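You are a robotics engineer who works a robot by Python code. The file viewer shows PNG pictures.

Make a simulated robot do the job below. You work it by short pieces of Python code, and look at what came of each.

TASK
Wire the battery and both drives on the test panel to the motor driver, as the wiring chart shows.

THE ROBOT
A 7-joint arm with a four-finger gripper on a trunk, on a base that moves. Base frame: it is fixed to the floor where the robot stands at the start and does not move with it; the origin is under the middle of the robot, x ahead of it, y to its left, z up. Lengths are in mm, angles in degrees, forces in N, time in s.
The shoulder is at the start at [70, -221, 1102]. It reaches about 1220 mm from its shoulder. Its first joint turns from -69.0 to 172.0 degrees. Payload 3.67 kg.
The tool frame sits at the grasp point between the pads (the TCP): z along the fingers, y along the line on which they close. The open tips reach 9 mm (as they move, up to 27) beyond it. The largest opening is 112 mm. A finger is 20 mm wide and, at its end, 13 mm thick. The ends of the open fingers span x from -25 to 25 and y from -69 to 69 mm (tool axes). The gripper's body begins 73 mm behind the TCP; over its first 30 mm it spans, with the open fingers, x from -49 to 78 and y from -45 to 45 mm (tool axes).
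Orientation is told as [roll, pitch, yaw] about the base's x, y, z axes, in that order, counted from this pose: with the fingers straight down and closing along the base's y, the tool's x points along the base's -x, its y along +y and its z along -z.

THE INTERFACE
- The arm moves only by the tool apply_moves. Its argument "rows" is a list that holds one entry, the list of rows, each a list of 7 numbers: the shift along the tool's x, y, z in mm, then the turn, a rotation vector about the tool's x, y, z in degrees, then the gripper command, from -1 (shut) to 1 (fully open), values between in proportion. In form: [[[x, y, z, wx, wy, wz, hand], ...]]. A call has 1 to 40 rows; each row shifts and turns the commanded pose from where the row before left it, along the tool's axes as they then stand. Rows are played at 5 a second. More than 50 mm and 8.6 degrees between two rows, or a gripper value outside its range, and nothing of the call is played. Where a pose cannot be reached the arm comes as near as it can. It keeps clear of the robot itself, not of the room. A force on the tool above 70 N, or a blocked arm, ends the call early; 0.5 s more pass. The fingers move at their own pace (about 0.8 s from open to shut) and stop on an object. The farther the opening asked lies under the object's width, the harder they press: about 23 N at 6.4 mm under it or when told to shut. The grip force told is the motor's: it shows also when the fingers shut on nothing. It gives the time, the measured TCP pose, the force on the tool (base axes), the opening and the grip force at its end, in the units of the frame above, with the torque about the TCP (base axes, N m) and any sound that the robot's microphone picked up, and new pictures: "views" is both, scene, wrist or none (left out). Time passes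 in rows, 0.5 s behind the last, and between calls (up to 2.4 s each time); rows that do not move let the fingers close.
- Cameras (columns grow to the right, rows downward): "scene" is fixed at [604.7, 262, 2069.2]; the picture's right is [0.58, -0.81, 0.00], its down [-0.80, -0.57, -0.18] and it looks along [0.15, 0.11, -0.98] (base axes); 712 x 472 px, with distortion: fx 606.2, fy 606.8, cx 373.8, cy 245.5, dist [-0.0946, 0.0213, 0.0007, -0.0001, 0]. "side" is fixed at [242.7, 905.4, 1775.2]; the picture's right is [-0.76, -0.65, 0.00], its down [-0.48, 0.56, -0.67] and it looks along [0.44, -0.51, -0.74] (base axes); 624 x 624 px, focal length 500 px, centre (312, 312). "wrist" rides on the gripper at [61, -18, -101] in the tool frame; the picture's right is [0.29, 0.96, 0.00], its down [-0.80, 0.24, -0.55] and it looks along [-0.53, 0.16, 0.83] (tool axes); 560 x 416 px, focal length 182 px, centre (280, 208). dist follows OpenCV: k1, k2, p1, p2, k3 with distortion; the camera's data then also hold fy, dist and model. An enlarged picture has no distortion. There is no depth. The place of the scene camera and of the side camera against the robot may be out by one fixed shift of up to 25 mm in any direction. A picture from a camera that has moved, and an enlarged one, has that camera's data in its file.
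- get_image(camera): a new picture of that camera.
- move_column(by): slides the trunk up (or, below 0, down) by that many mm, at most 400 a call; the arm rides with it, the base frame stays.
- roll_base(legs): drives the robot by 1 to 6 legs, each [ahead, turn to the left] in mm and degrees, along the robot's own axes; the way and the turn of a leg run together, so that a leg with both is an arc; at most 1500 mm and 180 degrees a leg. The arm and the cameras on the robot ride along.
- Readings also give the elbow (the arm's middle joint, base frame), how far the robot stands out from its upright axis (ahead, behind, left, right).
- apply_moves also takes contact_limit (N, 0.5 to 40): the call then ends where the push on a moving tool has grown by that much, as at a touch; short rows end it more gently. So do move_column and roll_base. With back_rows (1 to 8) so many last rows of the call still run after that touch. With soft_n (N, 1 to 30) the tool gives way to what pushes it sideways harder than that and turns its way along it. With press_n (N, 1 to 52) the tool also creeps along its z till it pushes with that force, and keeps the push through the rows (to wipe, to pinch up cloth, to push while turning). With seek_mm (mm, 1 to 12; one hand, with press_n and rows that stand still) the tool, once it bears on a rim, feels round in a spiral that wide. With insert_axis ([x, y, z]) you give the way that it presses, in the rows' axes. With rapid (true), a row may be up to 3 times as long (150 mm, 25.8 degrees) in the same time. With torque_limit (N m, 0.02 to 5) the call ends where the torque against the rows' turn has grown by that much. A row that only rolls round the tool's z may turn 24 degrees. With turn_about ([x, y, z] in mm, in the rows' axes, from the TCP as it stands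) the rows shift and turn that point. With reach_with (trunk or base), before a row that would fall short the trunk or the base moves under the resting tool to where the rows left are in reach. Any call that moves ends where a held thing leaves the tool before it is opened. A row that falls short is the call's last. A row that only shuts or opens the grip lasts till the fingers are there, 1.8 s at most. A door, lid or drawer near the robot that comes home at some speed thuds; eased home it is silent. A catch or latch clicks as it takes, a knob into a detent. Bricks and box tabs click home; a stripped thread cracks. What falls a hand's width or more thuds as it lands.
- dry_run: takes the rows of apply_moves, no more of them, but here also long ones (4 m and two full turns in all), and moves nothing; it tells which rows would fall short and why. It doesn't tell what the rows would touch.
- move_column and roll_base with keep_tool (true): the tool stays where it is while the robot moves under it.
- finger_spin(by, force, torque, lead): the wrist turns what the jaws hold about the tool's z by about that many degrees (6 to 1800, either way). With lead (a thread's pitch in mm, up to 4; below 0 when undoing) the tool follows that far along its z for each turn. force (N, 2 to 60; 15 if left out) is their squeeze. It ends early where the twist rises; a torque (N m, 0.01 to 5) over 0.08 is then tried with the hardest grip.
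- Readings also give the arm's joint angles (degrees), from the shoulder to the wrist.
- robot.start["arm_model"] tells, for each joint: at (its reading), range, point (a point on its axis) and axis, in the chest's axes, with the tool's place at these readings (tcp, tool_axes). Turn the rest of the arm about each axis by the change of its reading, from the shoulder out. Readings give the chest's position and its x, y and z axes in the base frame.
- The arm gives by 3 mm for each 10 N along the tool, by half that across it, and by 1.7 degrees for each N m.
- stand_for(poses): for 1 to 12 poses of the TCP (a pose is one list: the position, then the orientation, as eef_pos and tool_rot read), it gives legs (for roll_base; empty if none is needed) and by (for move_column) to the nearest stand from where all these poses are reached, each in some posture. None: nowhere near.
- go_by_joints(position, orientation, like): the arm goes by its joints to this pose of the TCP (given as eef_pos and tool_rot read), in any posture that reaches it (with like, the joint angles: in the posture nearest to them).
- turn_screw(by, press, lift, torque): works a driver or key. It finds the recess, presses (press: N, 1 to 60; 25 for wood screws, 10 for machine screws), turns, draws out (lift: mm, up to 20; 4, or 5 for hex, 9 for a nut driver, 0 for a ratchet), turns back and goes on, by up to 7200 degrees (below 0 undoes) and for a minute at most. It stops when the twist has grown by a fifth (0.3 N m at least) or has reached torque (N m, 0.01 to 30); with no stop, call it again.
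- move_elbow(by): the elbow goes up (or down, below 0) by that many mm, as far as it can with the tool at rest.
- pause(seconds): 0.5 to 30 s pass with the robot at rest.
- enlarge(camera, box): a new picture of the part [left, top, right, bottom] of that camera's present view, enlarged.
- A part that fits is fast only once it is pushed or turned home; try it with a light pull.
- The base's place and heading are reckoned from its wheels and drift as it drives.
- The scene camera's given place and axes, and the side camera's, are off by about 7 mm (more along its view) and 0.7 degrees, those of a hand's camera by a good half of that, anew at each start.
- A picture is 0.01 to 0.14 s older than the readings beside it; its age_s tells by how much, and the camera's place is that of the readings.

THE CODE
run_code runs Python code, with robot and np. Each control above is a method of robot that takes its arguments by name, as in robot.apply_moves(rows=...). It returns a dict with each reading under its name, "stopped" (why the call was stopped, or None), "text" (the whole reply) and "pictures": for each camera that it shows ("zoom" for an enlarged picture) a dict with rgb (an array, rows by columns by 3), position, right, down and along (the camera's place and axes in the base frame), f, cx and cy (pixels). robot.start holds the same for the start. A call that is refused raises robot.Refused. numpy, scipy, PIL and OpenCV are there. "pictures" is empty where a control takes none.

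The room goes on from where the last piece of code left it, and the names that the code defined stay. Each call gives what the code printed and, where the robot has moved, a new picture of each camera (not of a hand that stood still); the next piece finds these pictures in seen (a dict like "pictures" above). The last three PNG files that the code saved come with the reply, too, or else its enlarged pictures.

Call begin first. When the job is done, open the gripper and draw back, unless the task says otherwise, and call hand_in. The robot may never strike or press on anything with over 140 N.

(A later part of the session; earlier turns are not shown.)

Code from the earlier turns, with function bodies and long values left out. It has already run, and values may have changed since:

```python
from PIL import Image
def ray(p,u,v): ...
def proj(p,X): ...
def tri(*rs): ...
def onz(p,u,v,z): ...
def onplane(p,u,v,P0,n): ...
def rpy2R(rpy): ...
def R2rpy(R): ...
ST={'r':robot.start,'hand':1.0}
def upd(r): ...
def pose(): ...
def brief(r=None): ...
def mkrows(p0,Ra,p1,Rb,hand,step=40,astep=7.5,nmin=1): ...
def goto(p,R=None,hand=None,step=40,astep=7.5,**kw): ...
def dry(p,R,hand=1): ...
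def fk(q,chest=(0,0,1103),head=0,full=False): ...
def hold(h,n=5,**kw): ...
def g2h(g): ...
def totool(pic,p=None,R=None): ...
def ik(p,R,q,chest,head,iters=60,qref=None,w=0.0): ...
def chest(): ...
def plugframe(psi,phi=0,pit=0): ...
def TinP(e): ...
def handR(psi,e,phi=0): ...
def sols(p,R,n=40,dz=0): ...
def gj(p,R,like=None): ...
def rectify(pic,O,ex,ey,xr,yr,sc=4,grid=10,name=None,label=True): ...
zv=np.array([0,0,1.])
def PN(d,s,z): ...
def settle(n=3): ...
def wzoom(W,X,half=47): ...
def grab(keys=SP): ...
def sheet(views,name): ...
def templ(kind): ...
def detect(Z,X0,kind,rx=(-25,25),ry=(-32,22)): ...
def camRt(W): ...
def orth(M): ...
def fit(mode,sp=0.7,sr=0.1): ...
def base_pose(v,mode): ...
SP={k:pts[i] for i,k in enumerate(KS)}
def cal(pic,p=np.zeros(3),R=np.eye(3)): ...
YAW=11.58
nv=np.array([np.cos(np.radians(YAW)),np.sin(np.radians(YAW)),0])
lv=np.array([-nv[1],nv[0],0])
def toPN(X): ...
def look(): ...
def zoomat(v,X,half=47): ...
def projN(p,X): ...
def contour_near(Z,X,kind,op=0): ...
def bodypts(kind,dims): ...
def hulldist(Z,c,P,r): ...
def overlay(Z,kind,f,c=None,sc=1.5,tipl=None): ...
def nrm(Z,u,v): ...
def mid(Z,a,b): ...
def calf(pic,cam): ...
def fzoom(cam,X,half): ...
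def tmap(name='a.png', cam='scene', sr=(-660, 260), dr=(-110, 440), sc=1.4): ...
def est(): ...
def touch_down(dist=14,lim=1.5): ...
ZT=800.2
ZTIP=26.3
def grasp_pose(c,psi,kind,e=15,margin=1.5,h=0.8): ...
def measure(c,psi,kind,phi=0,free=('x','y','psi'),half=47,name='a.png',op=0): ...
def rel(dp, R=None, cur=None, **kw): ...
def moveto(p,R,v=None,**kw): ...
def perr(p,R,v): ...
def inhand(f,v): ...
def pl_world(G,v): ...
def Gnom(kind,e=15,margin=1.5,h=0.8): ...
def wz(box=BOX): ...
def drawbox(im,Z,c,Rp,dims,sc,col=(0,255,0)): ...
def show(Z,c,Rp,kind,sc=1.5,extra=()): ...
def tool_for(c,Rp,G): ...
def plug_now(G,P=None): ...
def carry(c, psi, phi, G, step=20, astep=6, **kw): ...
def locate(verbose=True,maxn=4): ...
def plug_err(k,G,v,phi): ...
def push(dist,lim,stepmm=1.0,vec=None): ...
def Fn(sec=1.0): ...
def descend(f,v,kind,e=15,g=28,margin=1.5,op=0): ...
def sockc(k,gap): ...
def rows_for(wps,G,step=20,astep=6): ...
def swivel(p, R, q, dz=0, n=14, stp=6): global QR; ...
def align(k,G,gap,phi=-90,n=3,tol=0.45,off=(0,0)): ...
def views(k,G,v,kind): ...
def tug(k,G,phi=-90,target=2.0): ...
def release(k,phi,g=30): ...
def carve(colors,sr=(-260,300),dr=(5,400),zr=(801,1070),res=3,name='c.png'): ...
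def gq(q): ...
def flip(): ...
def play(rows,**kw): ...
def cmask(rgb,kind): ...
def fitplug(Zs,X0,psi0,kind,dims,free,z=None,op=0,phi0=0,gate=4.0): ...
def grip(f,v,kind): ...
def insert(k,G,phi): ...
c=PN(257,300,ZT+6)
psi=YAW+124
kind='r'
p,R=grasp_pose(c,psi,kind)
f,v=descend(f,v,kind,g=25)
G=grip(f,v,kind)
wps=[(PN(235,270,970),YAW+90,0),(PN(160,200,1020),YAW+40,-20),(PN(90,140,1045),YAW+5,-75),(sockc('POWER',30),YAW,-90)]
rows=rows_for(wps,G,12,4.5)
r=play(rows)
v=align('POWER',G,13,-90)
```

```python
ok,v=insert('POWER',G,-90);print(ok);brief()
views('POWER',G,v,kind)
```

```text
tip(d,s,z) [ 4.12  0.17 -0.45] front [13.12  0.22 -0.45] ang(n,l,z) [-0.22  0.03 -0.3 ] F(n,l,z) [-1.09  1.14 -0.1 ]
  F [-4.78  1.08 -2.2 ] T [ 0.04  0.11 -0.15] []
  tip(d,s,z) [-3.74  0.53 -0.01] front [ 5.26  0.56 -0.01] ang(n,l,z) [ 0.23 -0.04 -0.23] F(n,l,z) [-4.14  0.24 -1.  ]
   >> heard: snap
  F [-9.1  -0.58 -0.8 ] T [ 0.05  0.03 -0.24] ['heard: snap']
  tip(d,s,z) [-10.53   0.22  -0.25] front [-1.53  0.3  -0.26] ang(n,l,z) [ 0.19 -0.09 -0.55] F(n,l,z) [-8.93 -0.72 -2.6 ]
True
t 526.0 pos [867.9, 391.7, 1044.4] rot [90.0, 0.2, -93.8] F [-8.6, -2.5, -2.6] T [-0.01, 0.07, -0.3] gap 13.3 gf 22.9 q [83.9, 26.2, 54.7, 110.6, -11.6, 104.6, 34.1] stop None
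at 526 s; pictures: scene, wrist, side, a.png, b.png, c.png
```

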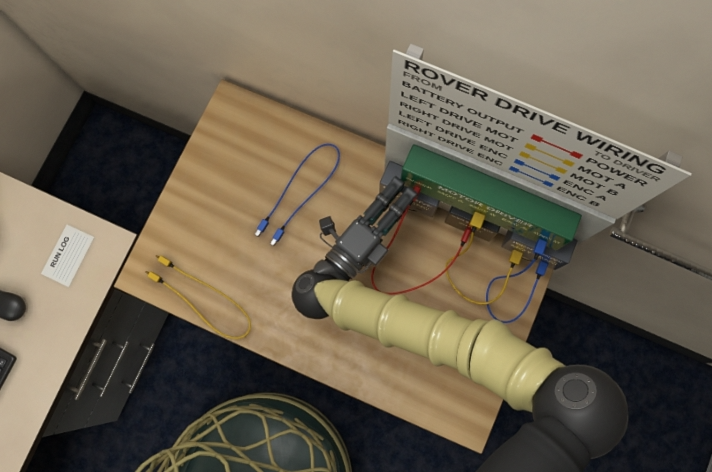

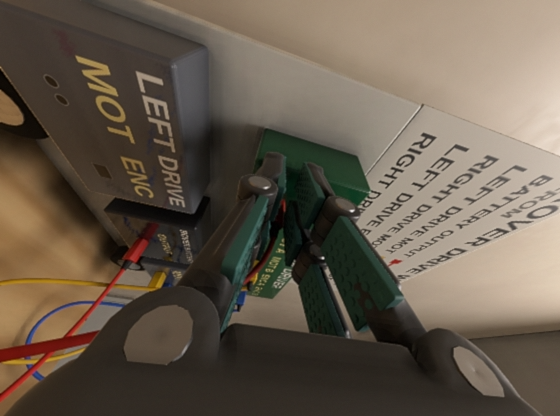

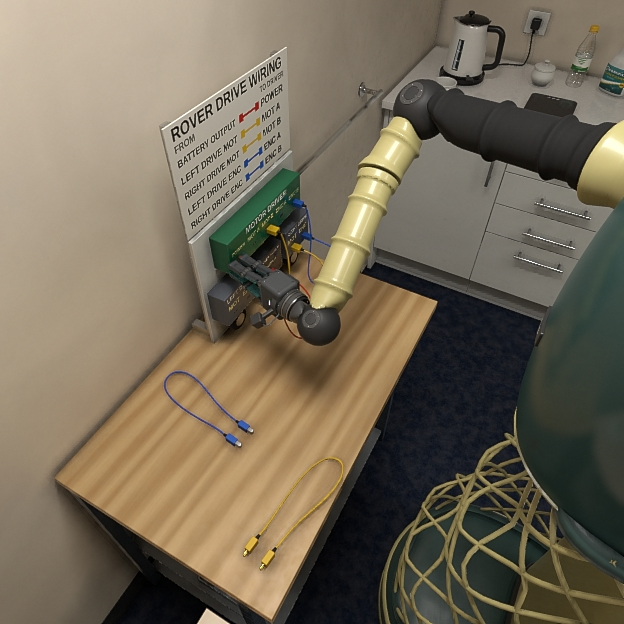

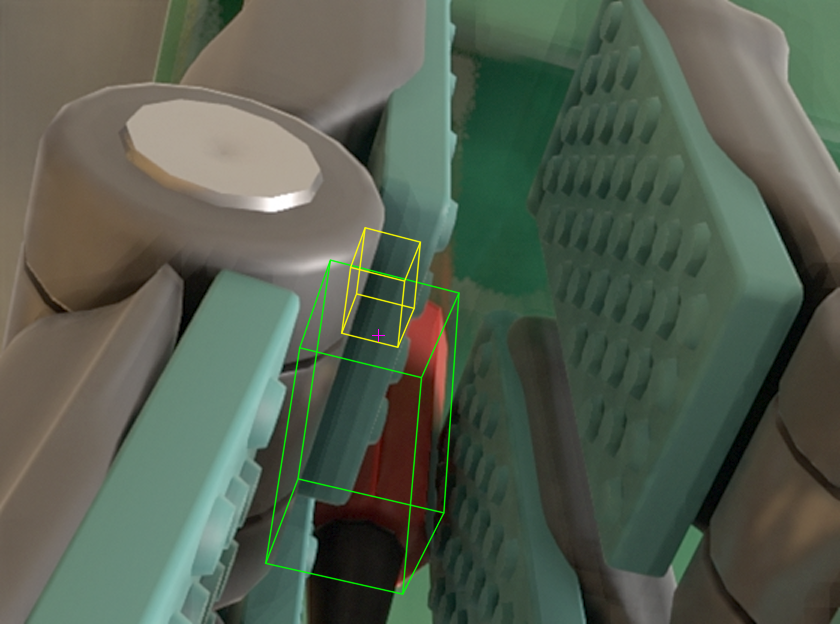

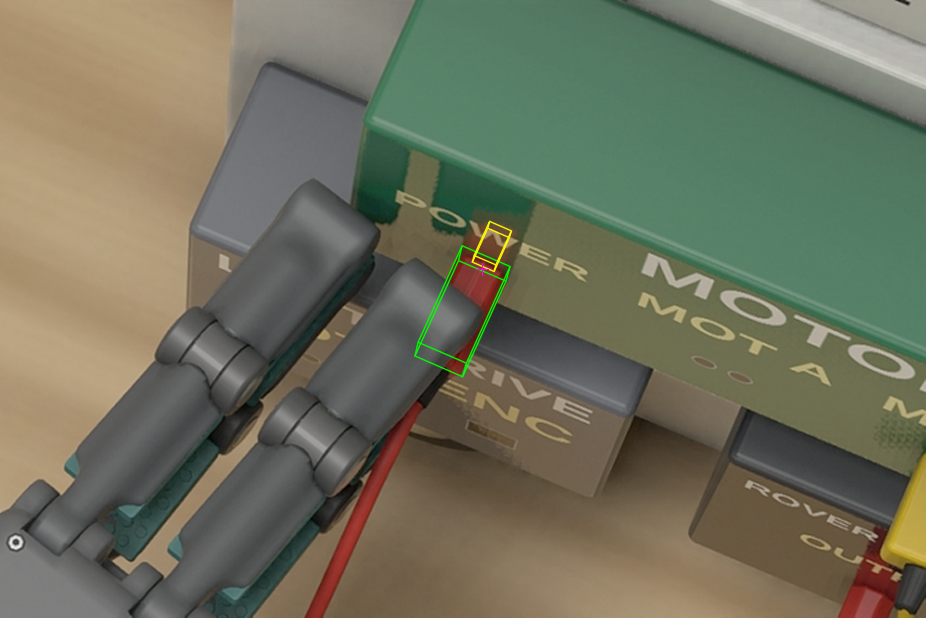

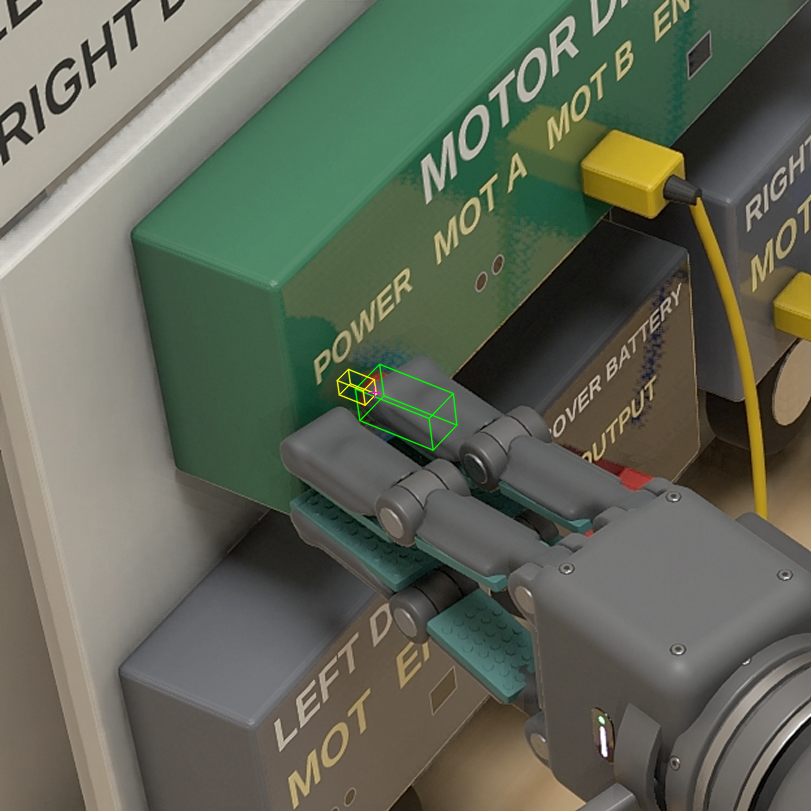

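```python
tug('POWER',G,-90);release('POWER',-90,28)
rel(-nv*20+lv*35+zv*30,step=12,contact_limit=6)
r=goto(PN(170,60,1130),handR(YAW+20,20,-30),step=25,astep=6);brief()
r=goto(PN(200,-230,1130),handR(YAW+10,20,0),step=25,astep=6);brief()
tmap('a.png')
Image.fromarray(fzoom('side',PN(80,50,920),95)['rgb']).save('b.png')
Zs=fzoom('scene',SP['POWER']-nv*15,60);Image.fromarray(show(Zs,sockc('POWER',0),plugframe(YAW,-90),'r',1.2)).save('c.png')
```

```text
F0 [-8.79 -1.06 -0.3 ]
  F [-5.35 -3.19 -3.5 ]
  F [-4.14 -0.27 -1.1 ]
  F [-0.69  0.14  0.3 ]
  F [2.37 0.13 0.5 ]
  tip(d,s,z) [-10.49   0.2   -0.17] front [-1.49  0.19 -0.22] ang(n,l,z) [ 0.08 -0.33  0.06] F(n,l,z) [ 2.29 -0.78  1.4 ]
t 542.6 pos [749.2, 279.2, 1131.0] rot [58.6, 54.5, -95.3] F [0.2, 0.3, -0.3] T [-0.01, 0.01, -0.01] gap 27.7 gf 0.0 q [83.1, 61.0, 66.8, 140.9, -11.8, 70.6, 69.0] stop None
t 545.5 pos [779.8, -13.0, 1127.7] rot [0.8, 70.1, -157.4] F [0.6, 0.6, 0.0] T [0.01, 0.03, 0.01] gap 27.7 gf 0.0 q [87.4, 98.5, 65.9, 132.4, -13.3, 24.9, 93.7] stop None
at 546 s; pictures: scene, wrist, side, a.png, b.png, c.png
```

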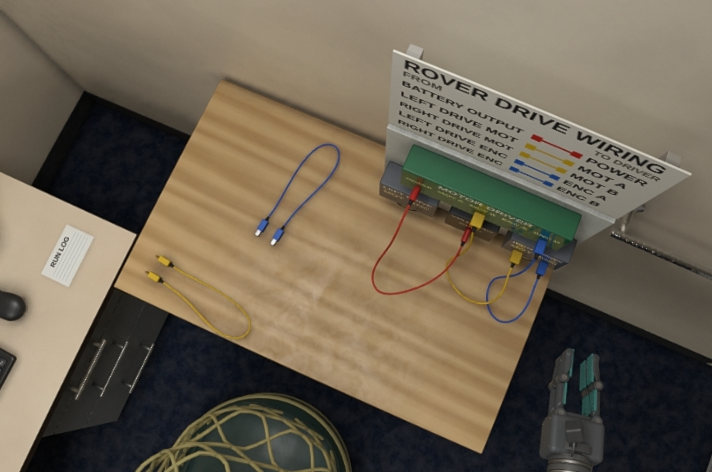

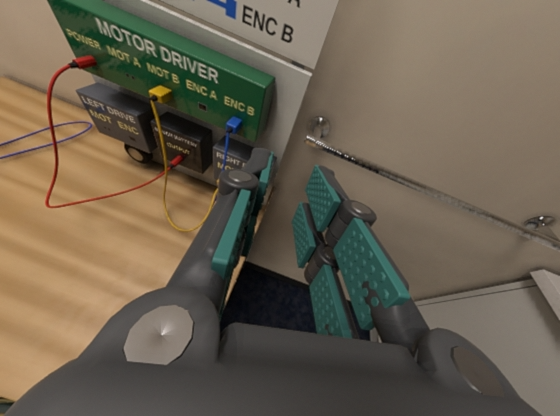

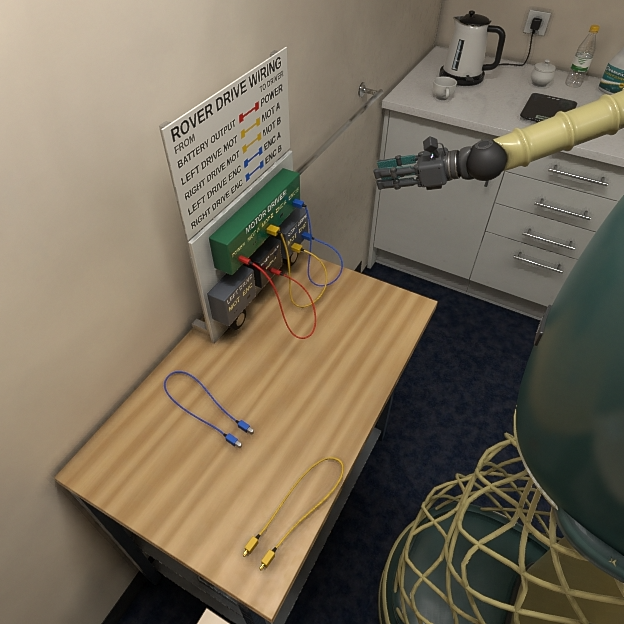

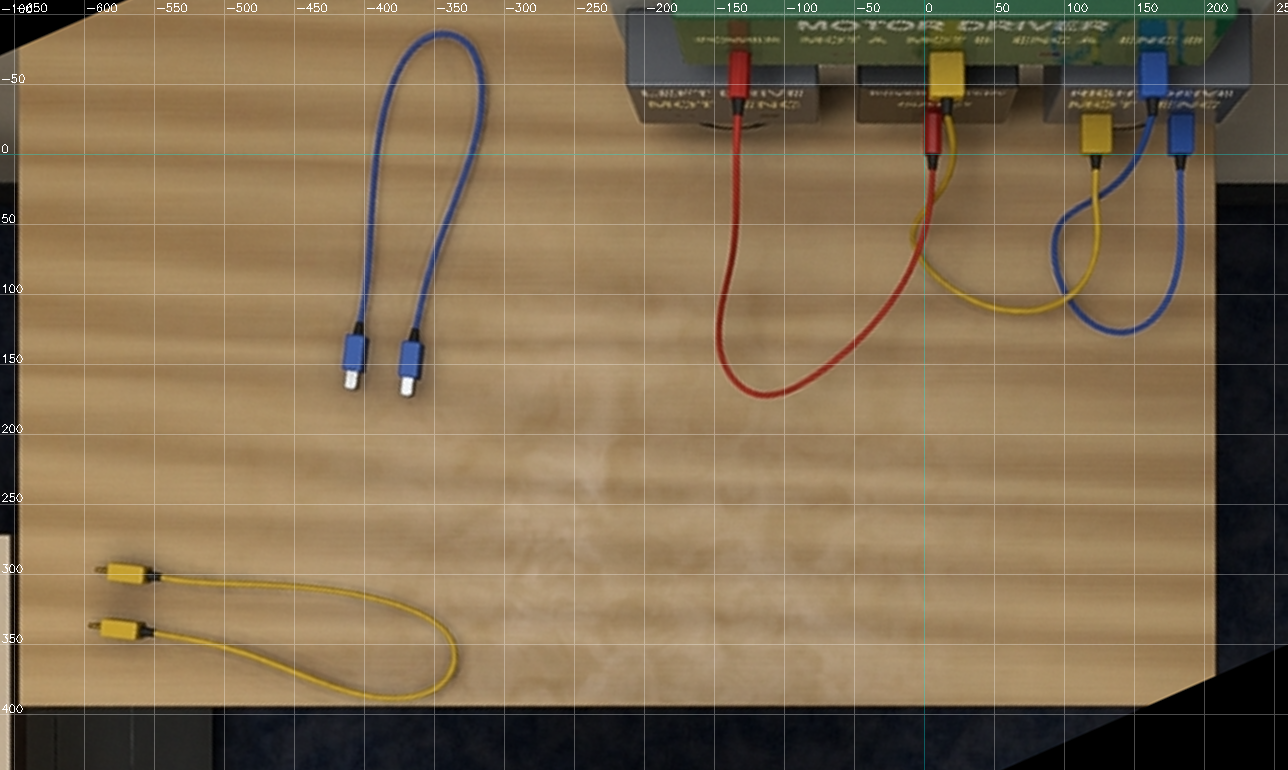

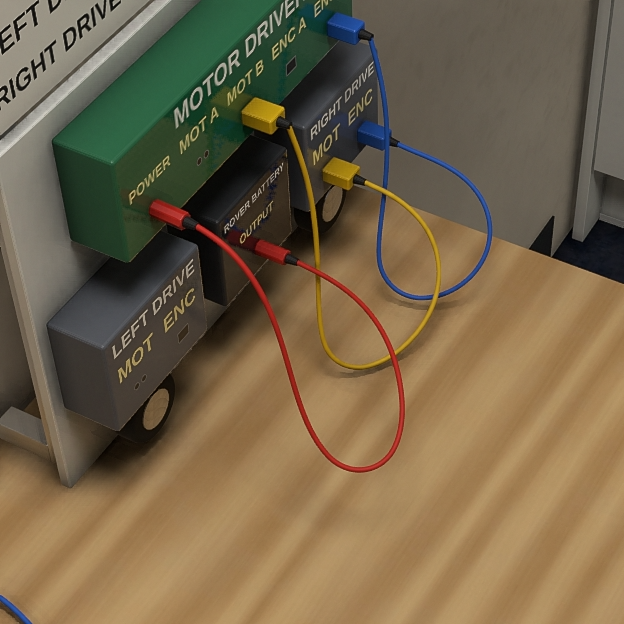

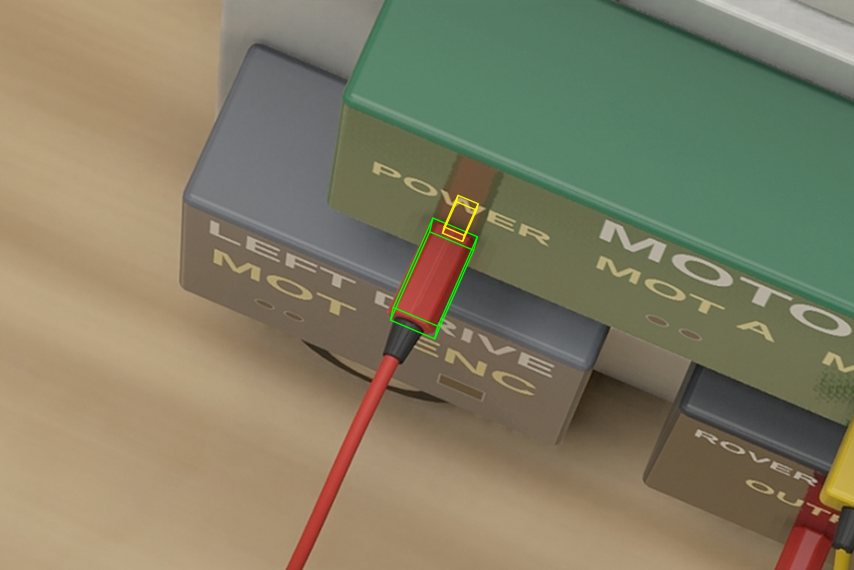

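```python
kind='b';c=PN(145,367,ZT+7.75);psi=YAW+175
def steep_pose(c,psih,e=80,h=1.0):
    R=handR(psih,e,0);p=np.array(c,float)-(ZTIP*R[:,2]-15*R[:,0]);p[2]=ZT+h-(ZTIP*R[:,2]-25*R[:,0])[2];return p,R
r=goto(PN(260,0,1130),handR(YAW+10,45,0),hand=g2h(34),step=25,astep=5);brief()
r=goto(PN(240,300,1050),handR(YAW,70,0),step=25,astep=5);brief()
p,R=steep_pose(c,psi-180)
r=goto(p+[0,0,40],R,step=20,astep=5);brief();print(toPN(r['elbow']))
f,v=measure(c,psi,kind)
```

```text
>> out of reach, approached as far as the arm can: row 6 (row 6: joint 4 at its end (1 is at the shoulder); short by 13.0 mm and 1.0 degrees)
t 547.2 pos [722.9, 104.4, 1130.5] rot [-0.4, 56.5, -158.8] F [0.1, 0.3, 0.3] T [0.0, 0.04, 0.02] gap 33.5 gf 0.2 q [86.5, 88.9, 70.7, 143.8, 15.0, 46.8, 76.0] stop None
   >> out of reach, approached as far as the arm can: row 1 (row 1: joint 4 at its end (1 is at the shoulder); short by 20.0 mm and 2.0 degrees)
t 547.9 pos [721.9, 108.3, 1129.8] rot [-0.2, 56.1, -158.6] F [0.2, 0.1, -0.6] T [-0.01, 0.0, -0.01] gap 33.5 gf 0.1 q [86.5, 88.3, 70.7, 143.8, 15.4, 47.6, 76.0] stop None
t 554.1 pos [721.0, 586.2, 871.3] rot [0.0, 10.1, -173.4] F [-0.2, -0.9, 0.2] T [-0.05, -0.01, -0.01] gap 33.5 gf 0.0 q [69.3, 14.9, 81.1, 94.9, 58.2, 78.1, 90.5] stop None
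[ 262.1   -88.11 1199.8 ]
plug [710.19 581.32 807.95 184.73   0.     0.  ] err 0.11
at 555 s; pictures: scene, wrist, side, a.png
```

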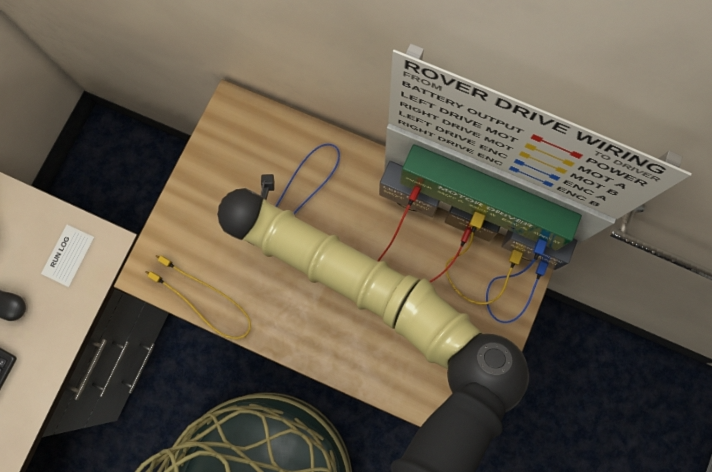

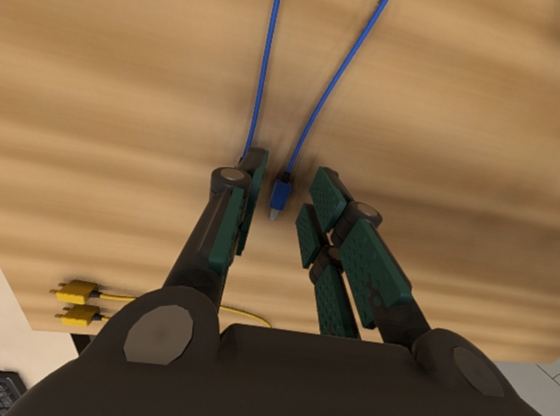

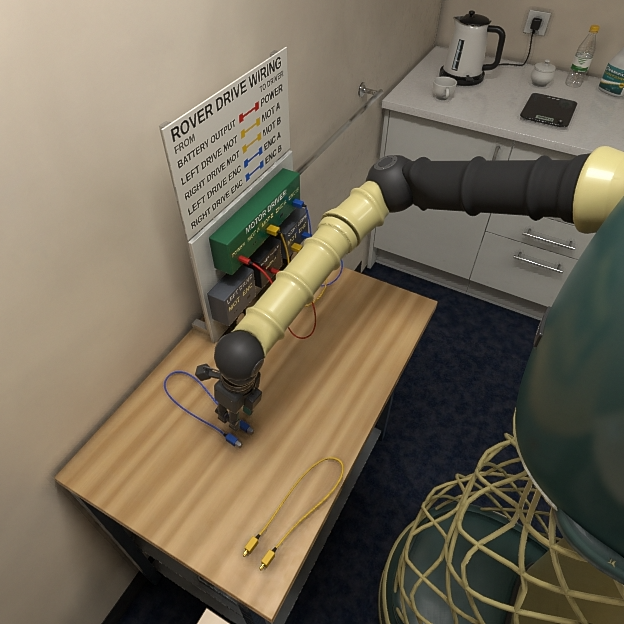

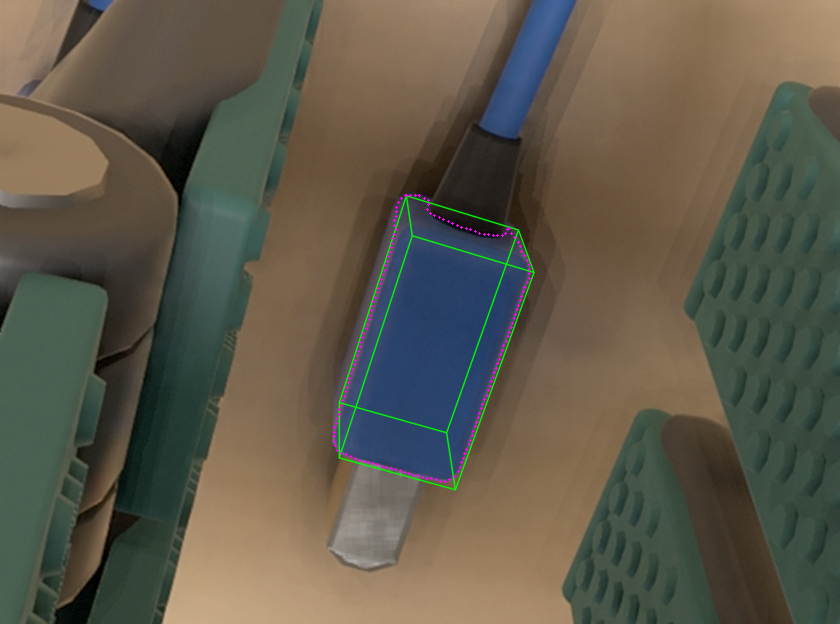

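```python
def play(rows,**kw):
    r=None
    for i in range(0,len(rows),40):
        r=upd(robot.apply_moves(rows=[rows[i:i+40]],**kw));ST['hand']=rows[min(i+39,len(rows)-1)][6]
        for l in r['text'].split('\n'):
            if 'heard' in l: print('   >>',l)
            if 'out of reach' in l: brief();raise RuntimeError(l)
        if r['stopped']:
            print('STOPPED',r['stopped'][:90])
            if not ST.get('okstop'): brief();raise RuntimeError('stopped')
            break
    return r
_push=push
def push(*a,**k):
    ST['okstop']=True
    try: return _push(*a,**k)
    finally: ST['okstop']=False
p,R=steep_pose(f[:3],f[3]-180,h=1.5)
r=moveto(p+[0,0,5],R,v,step=8,hand=g2h(26));f,v=measure(f[:3],f[3],kind)
p,R=steep_pose(f[:3],f[3]-180,h=1.5)
r=moveto(p,R,v,step=2,contact_limit=3);f,v=measure(f[:3],f[3],kind);print(perr(p,R,v))
G=inhand(f,v);G[0][1]=-0.4
hold(g2h(17),2);hold(-1,4);brief()
wps=[(f[:3]+[0,0,60],f[3],0),(PN(100,370,1100),f[3]+20,0)]
r=play(rows_for(wps,G,15,4));brief()
for z in(1250,1330):
    P=tool_for(PN(100,370,z),plugframe(f[3]+60),G);print(z,dry(*P,-1)['text'])
```

```text
plug [709.82 582.24 807.95 184.11   0.     0.  ] err 0.17
plug [709.66 582.27 807.95 184.28   0.     0.  ] err 0.20
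(array([ 0.66,  0.36, -0.01]), array([-0.2 ,  0.07,  0.12]))
t 560.0 pos [719.8, 582.2, 832.0] rot [-0.3, 10.0, -176.0] F [-0.4, -0.1, -0.2] T [0.02, 0.03, -0.01] gap 14.2 gf 22.8 q [66.6, 14.7, 80.3, 92.6, 55.6, 76.4, 92.4] stop None
t 564.4 pos [764.8, 599.0, 1126.5] rot [-0.4, 10.2, -156.3] F [-0.3, 0.7, 0.1] T [-0.02, -0.06, -0.02] gap 14.2 gf 22.7 q [85.0, 17.2, 91.5, 99.5, 75.9, 87.0, 69.8] stop None
1250 every row is in reach
1330 every row is in reach
at 565 s; pictures: scene, wrist, side, a.png
```

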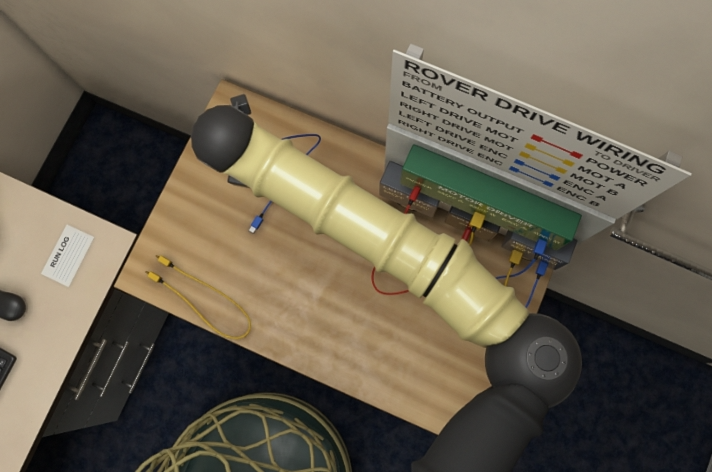

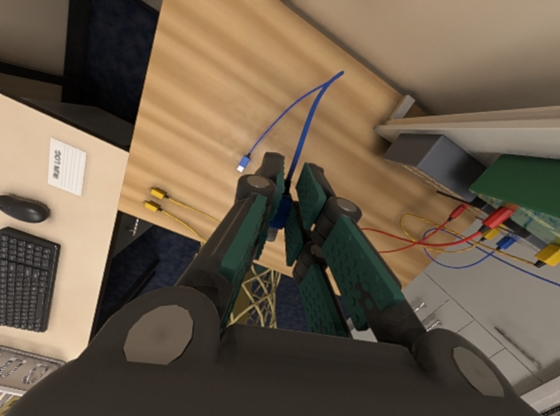

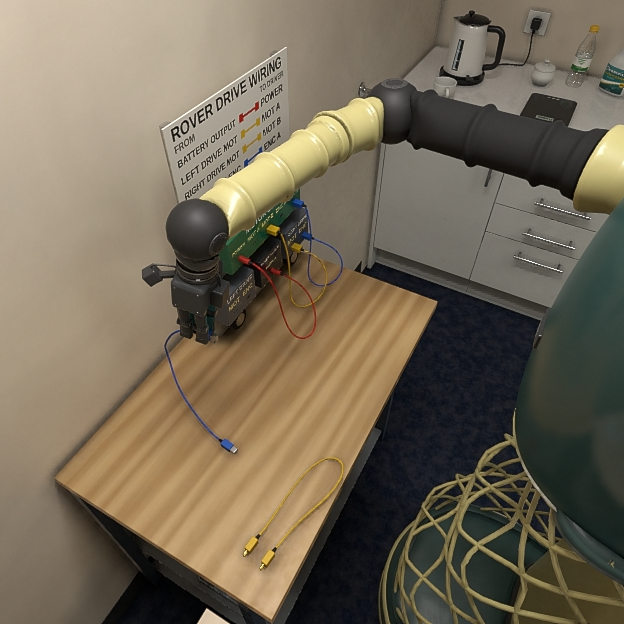

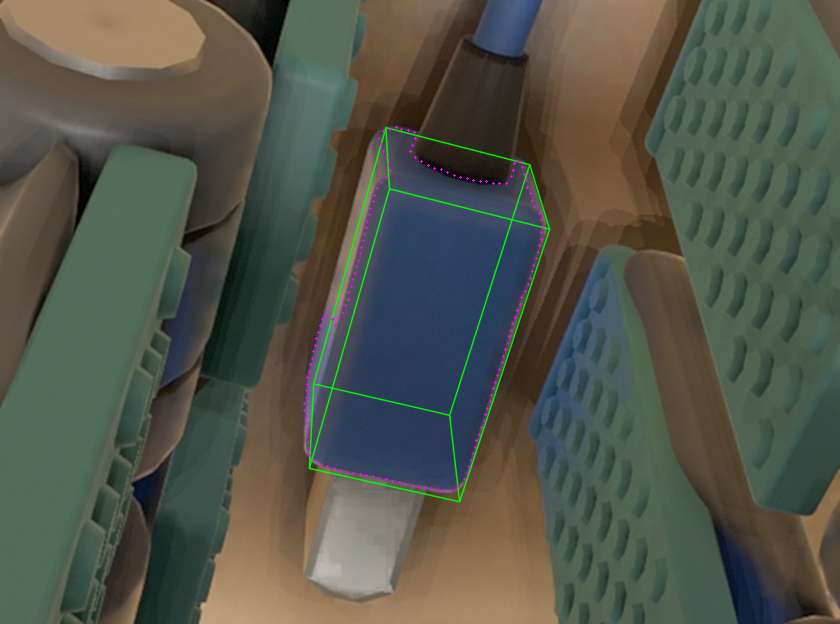

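```python
a0=f[3]
wps=[(PN(120,390,1250),a0+60,0),(PN(120,400,1350),a0+110,0),(PN(90,410,1355),a0+165,0),(PN(60,410,1355),a0+216,0)]
rows=rows_for(wps,G,12,5);print(len(rows),robot.dry_run(rows=[rows_for(wps,G,25,8)])['text'])
r=play(rows);brief();print(toPN(r['elbow']))
upd(robot.pause(seconds=2))
Image.fromarray(fzoom('side',PN(100,380,900),130)['rgb']).save('b.png')
```

```text
45 every row is in reach
t 575.0 pos [779.9, 637.6, 1375.9] rot [-0.4, 10.5, 39.9] F [-0.2, -0.6, -0.5] T [0.03, -0.05, -0.04] gap 14.2 gf 22.9 q [107.1, 5.7, 88.6, 74.5, 112.9, 103.0, -138.4] stop None
[ 238.68   -3.69 1543.2 ]
at 577 s; pictures: scene, wrist, side, b.png
```

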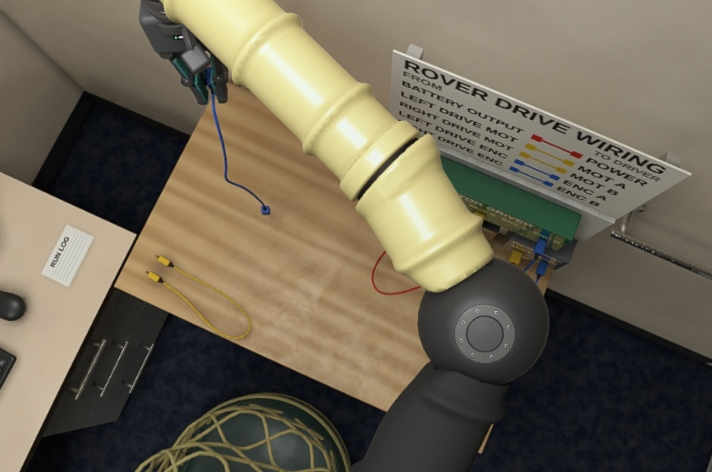

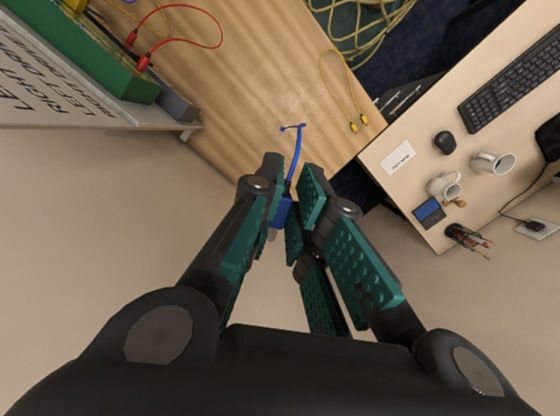

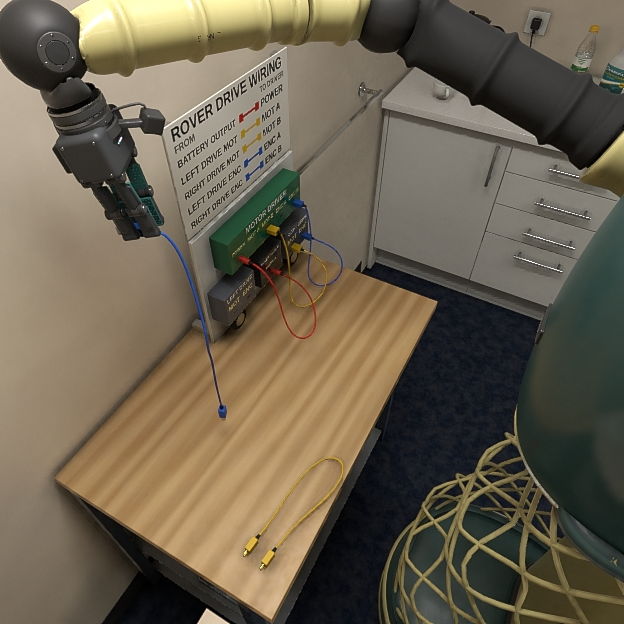

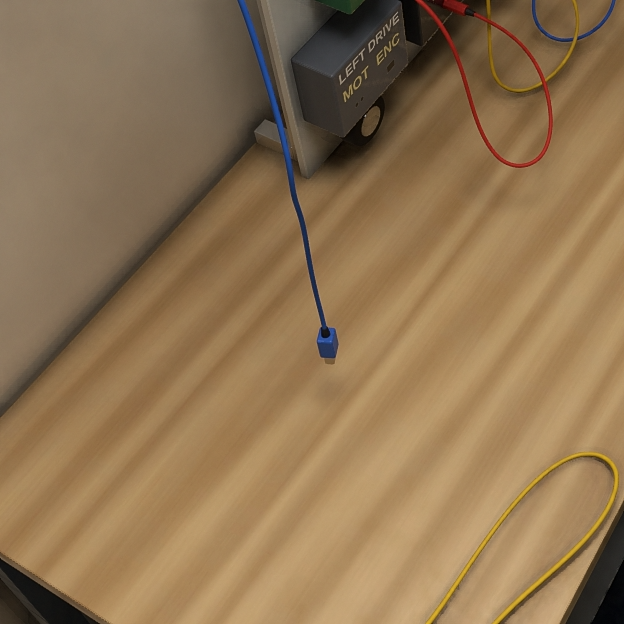

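```python
a1=a0+216
wps=[(PN(60,340,1355),a1,0)]
r=play(rows_for(wps,G,6,5));upd(robot.pause(seconds=1.5))
wps=[(PN(62,340,1328),a1,0),(PN(120,315,1285),a1,0),(PN(185,290,1190),a1,0),(PN(240,290,1070),a1,0)]
r=play(rows_for(wps,G,9,5));brief()
Image.fromarray(fzoom('side',PN(180,300,860),120)['rgb']).save('a.png')
wps=[(PN(210,330,950),a1,0),(PN(140,365,870),a1,0),(PN(100,385,825),a1,0)]
r=play(rows_for(wps,G,9,5));brief();print(toPN(r['elbow']))
Image.fromarray(fzoom('side',PN(180,300,860),120)['rgb']).save('b.png')
```

```text
t 591.4 pos [627.0, 483.4, 1093.7] rot [0.0, 9.9, 40.0] F [-0.1, 0.5, 0.1] T [-0.01, 0.0, 0.01] gap 13.9 gf 22.5 q [96.8, 22.8, 73.0, 114.6, 98.7, 79.2, -119.9] stop None
t 599.1 pos [746.3, 604.0, 849.3] rot [-0.5, 10.1, 39.9] F [0.9, 0.6, -0.3] T [0.0, 0.04, -0.04] gap 13.9 gf 23.2 q [79.1, 5.2, 66.7, 76.1, 91.8, 71.6, -137.0] stop None
[ 230.06   -4.95 1280.9 ]
at 599 s; pictures: scene, wrist, side, a.png, b.png
```

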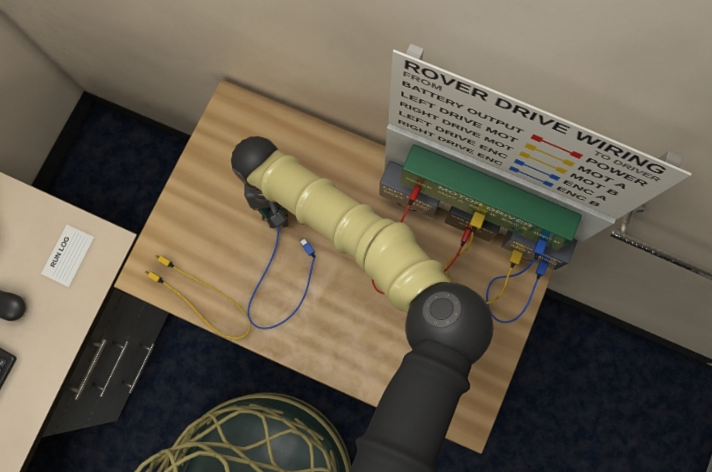

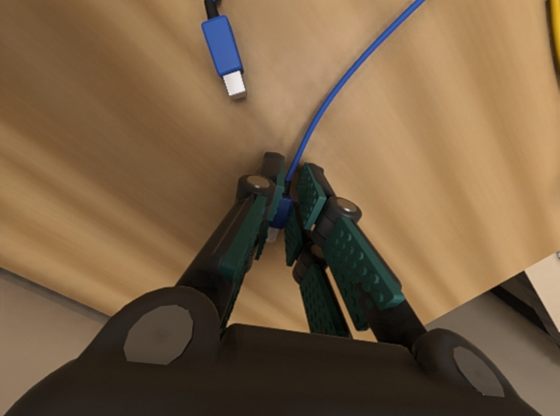

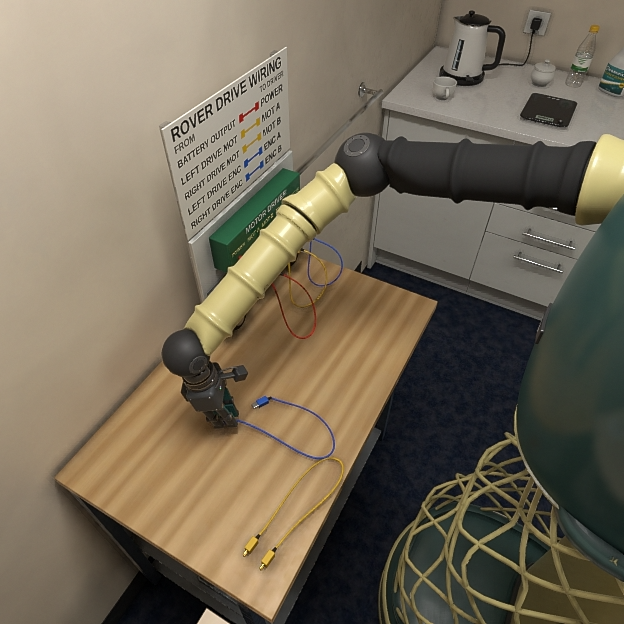

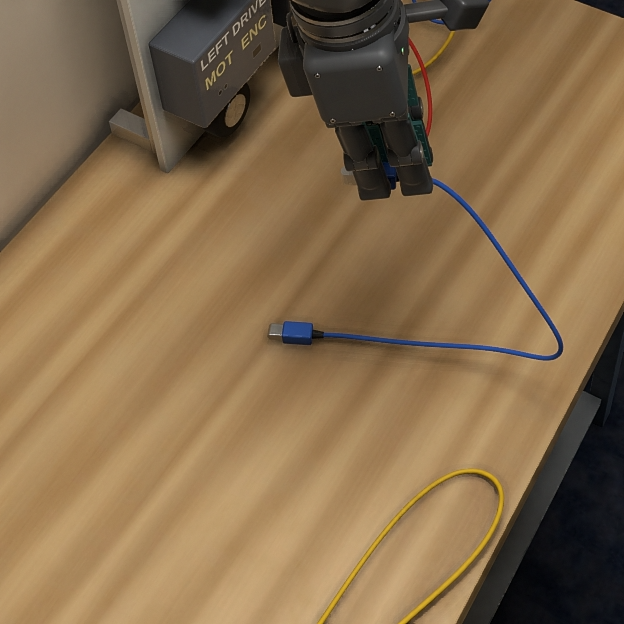

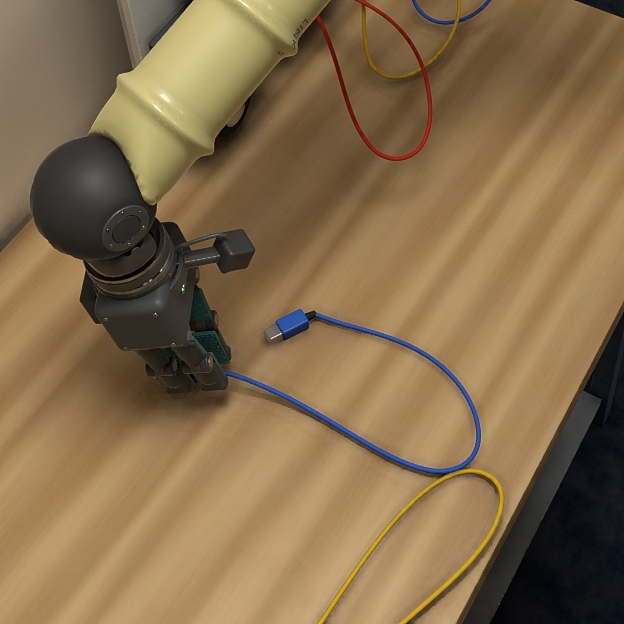

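```python
r=play(rows_for([(PN(50,385,ZT+11.5),a0+200,0)],G,8,4));brief()
v=look();c,Rp=plug_now(G,v['P'])
ST['okstop']=True;r=rel([0,0,ZT+7.9-c[2]],step=1,contact_limit=2.5);ST['okstop']=False
hold(g2h(30),3);rel([0,0,45],step=8)
c[2]=ZT+7.75
f,v=measure(c,a0+200-360,'b')
r=rel([0,0,110],step=20)
p0=pose()[0]
r=goto(PN(150,380,1000),handR(YAW+100,85,0),step=25,astep=7);brief()
r=goto(PN(150,380,1000),handR(YAW+10,70,0),step=25,astep=7);brief()
r=goto(PN(120,380,950),handR(f[3],20,0),step=20,astep=5);brief();print(toPN(r['elbow']))
```

```text
t 600.8 pos [792.1, 616.2, 834.8] rot [-0.1, 10.4, 24.1] F [0.0, -0.8, -0.4] T [-0.04, 0.03, 0.01] gap 13.9 gf 23.1 q [76.9, 3.5, 68.5, 66.4, 94.9, 71.0, -130.0] stop None
plug [799.32 621.62 807.95  22.16   0.     0.  ] err 0.06
t 610.6 pos [704.5, 593.7, 998.9] rot [0.0, 5.2, -68.6] F [0.4, -0.2, -0.3] T [0.06, -0.03, -0.02] gap 29.9 gf 0.0 q [91.3, 13.9, 68.5, 98.9, 89.3, 64.0, -15.7] stop None
t 613.6 pos [704.3, 597.4, 999.0] rot [0.4, 20.3, -158.2] F [0.0, 0.4, 0.3] T [-0.01, -0.03, -0.03] gap 29.9 gf 0.0 q [87.7, 14.6, 70.9, 107.8, 60.2, 71.5, 91.1] stop None
t 616.3 pos [734.3, 602.2, 950.4] rot [-0.8, 69.9, -158.4] F [0.9, -0.1, 0.3] T [-0.01, -0.01, -0.01] gap 29.9 gf 0.1 q [79.0, 11.4, 56.1, 109.0, -4.2, 85.6, 119.6] stop None
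[ 234.9  -60.  1274. ]
at 616 s; pictures: scene, wrist, side, a.png
```

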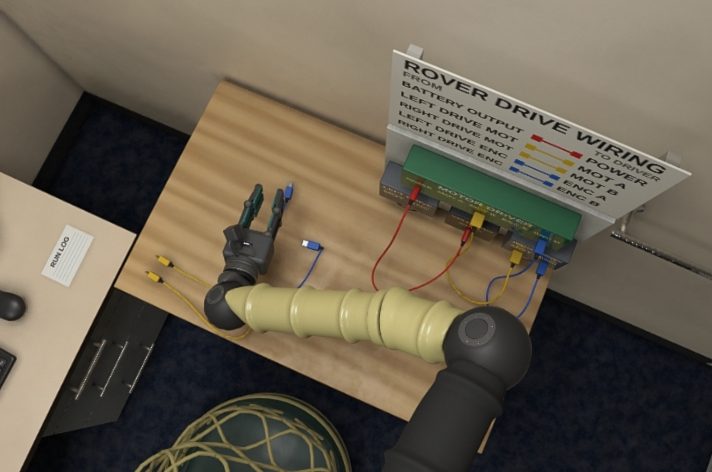

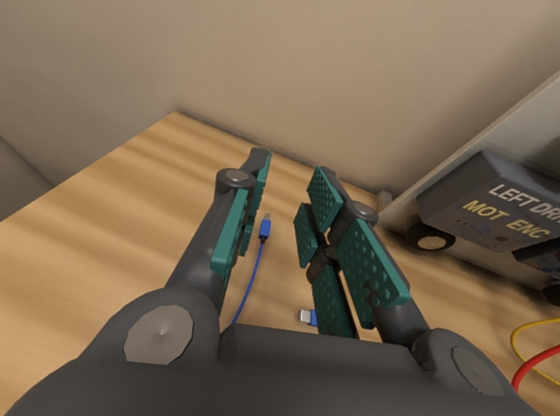

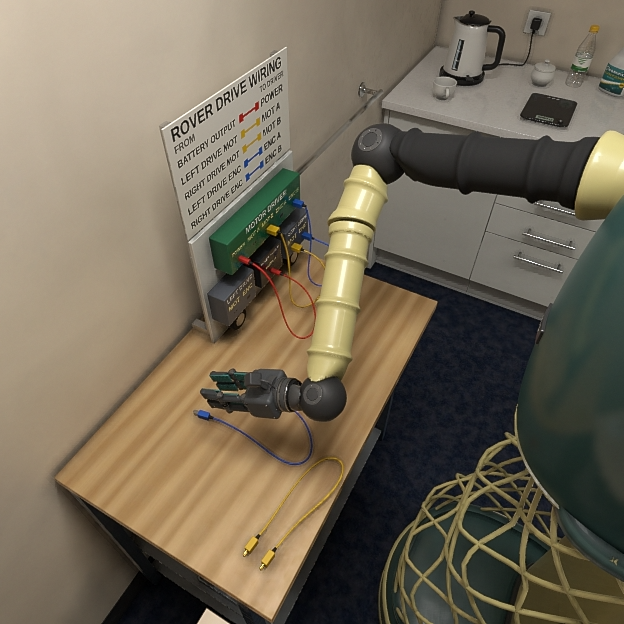

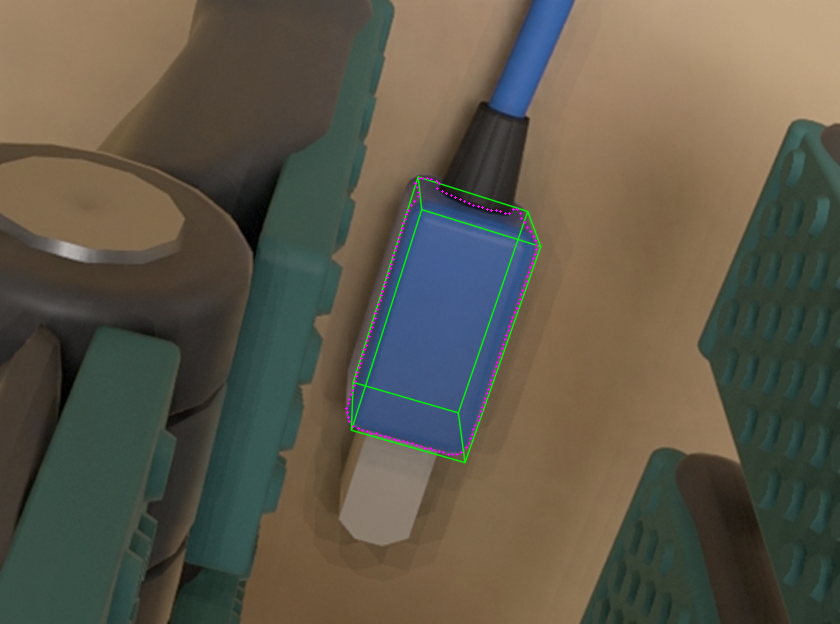

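```python
kind='b'
p,R=grasp_pose(f[:3],f[3],kind)
r=goto(p+[0,0,28],R,step=15,astep=4);brief()
f,v=measure(f[:3],f[3],kind)
f,v=descend(f,v,kind,g=25)
G=grip(f,v,kind);print(G[0])
r=rel([0,0,60],step=8);brief()
Image.fromarray(show(wz(),*G,kind,1.2)).save('b.png')
```

```text
t 618.2 pos [779.4, 612.5, 859.4] rot [0.7, 75.0, -157.3] F [0.5, -0.4, -0.5] T [0.02, -0.02, 0.0] gap 29.9 gf 0.0 q [72.2, 8.2, 52.6, 94.2, -13.4, 81.1, 124.9] stop None
plug [798.43 620.79 807.95  22.16   0.     0.  ] err 0.14
plug [798.04 620.82 807.95  22.35   0.     0.  ] err 0.12
  err [-1.55  0.4  -3.05] [0.18 0.09 0.04] [0.2, 0.2, -0.1]
plug [798.52 620.48 807.95  22.38   0.     0.  ] err 0.12
  err [ 0.22  0.11 -0.42] [-0.29 -0.19  0.04] [-0.5, 0.0, -0.4]
  final err [ 0.22  0.11 -0.42] [-0.29 -0.19  0.04]
t 624.0 pos [779.0, 612.1, 831.4] rot [-1.4, 75.0, -159.0] F [0.1, 0.2, 1.0] T [0.0, -0.05, 0.02] gap 14.0 gf 22.9 q [70.1, 7.6, 51.9, 91.3, -15.1, 79.6, 126.6] stop None
[-18.1   -0.4   26.74]
t 626.2 pos [778.8, 614.5, 891.8] rot [-1.4, 74.8, -159.1] F [-0.7, -0.2, -0.1] T [-0.01, 0.01, 0.01] gap 14.0 gf 22.9 q [75.0, 9.1, 53.3, 98.1, -11.6, 81.7, 124.1] stop None
at 626 s; pictures: scene, wrist, side, a.png, b.png
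```

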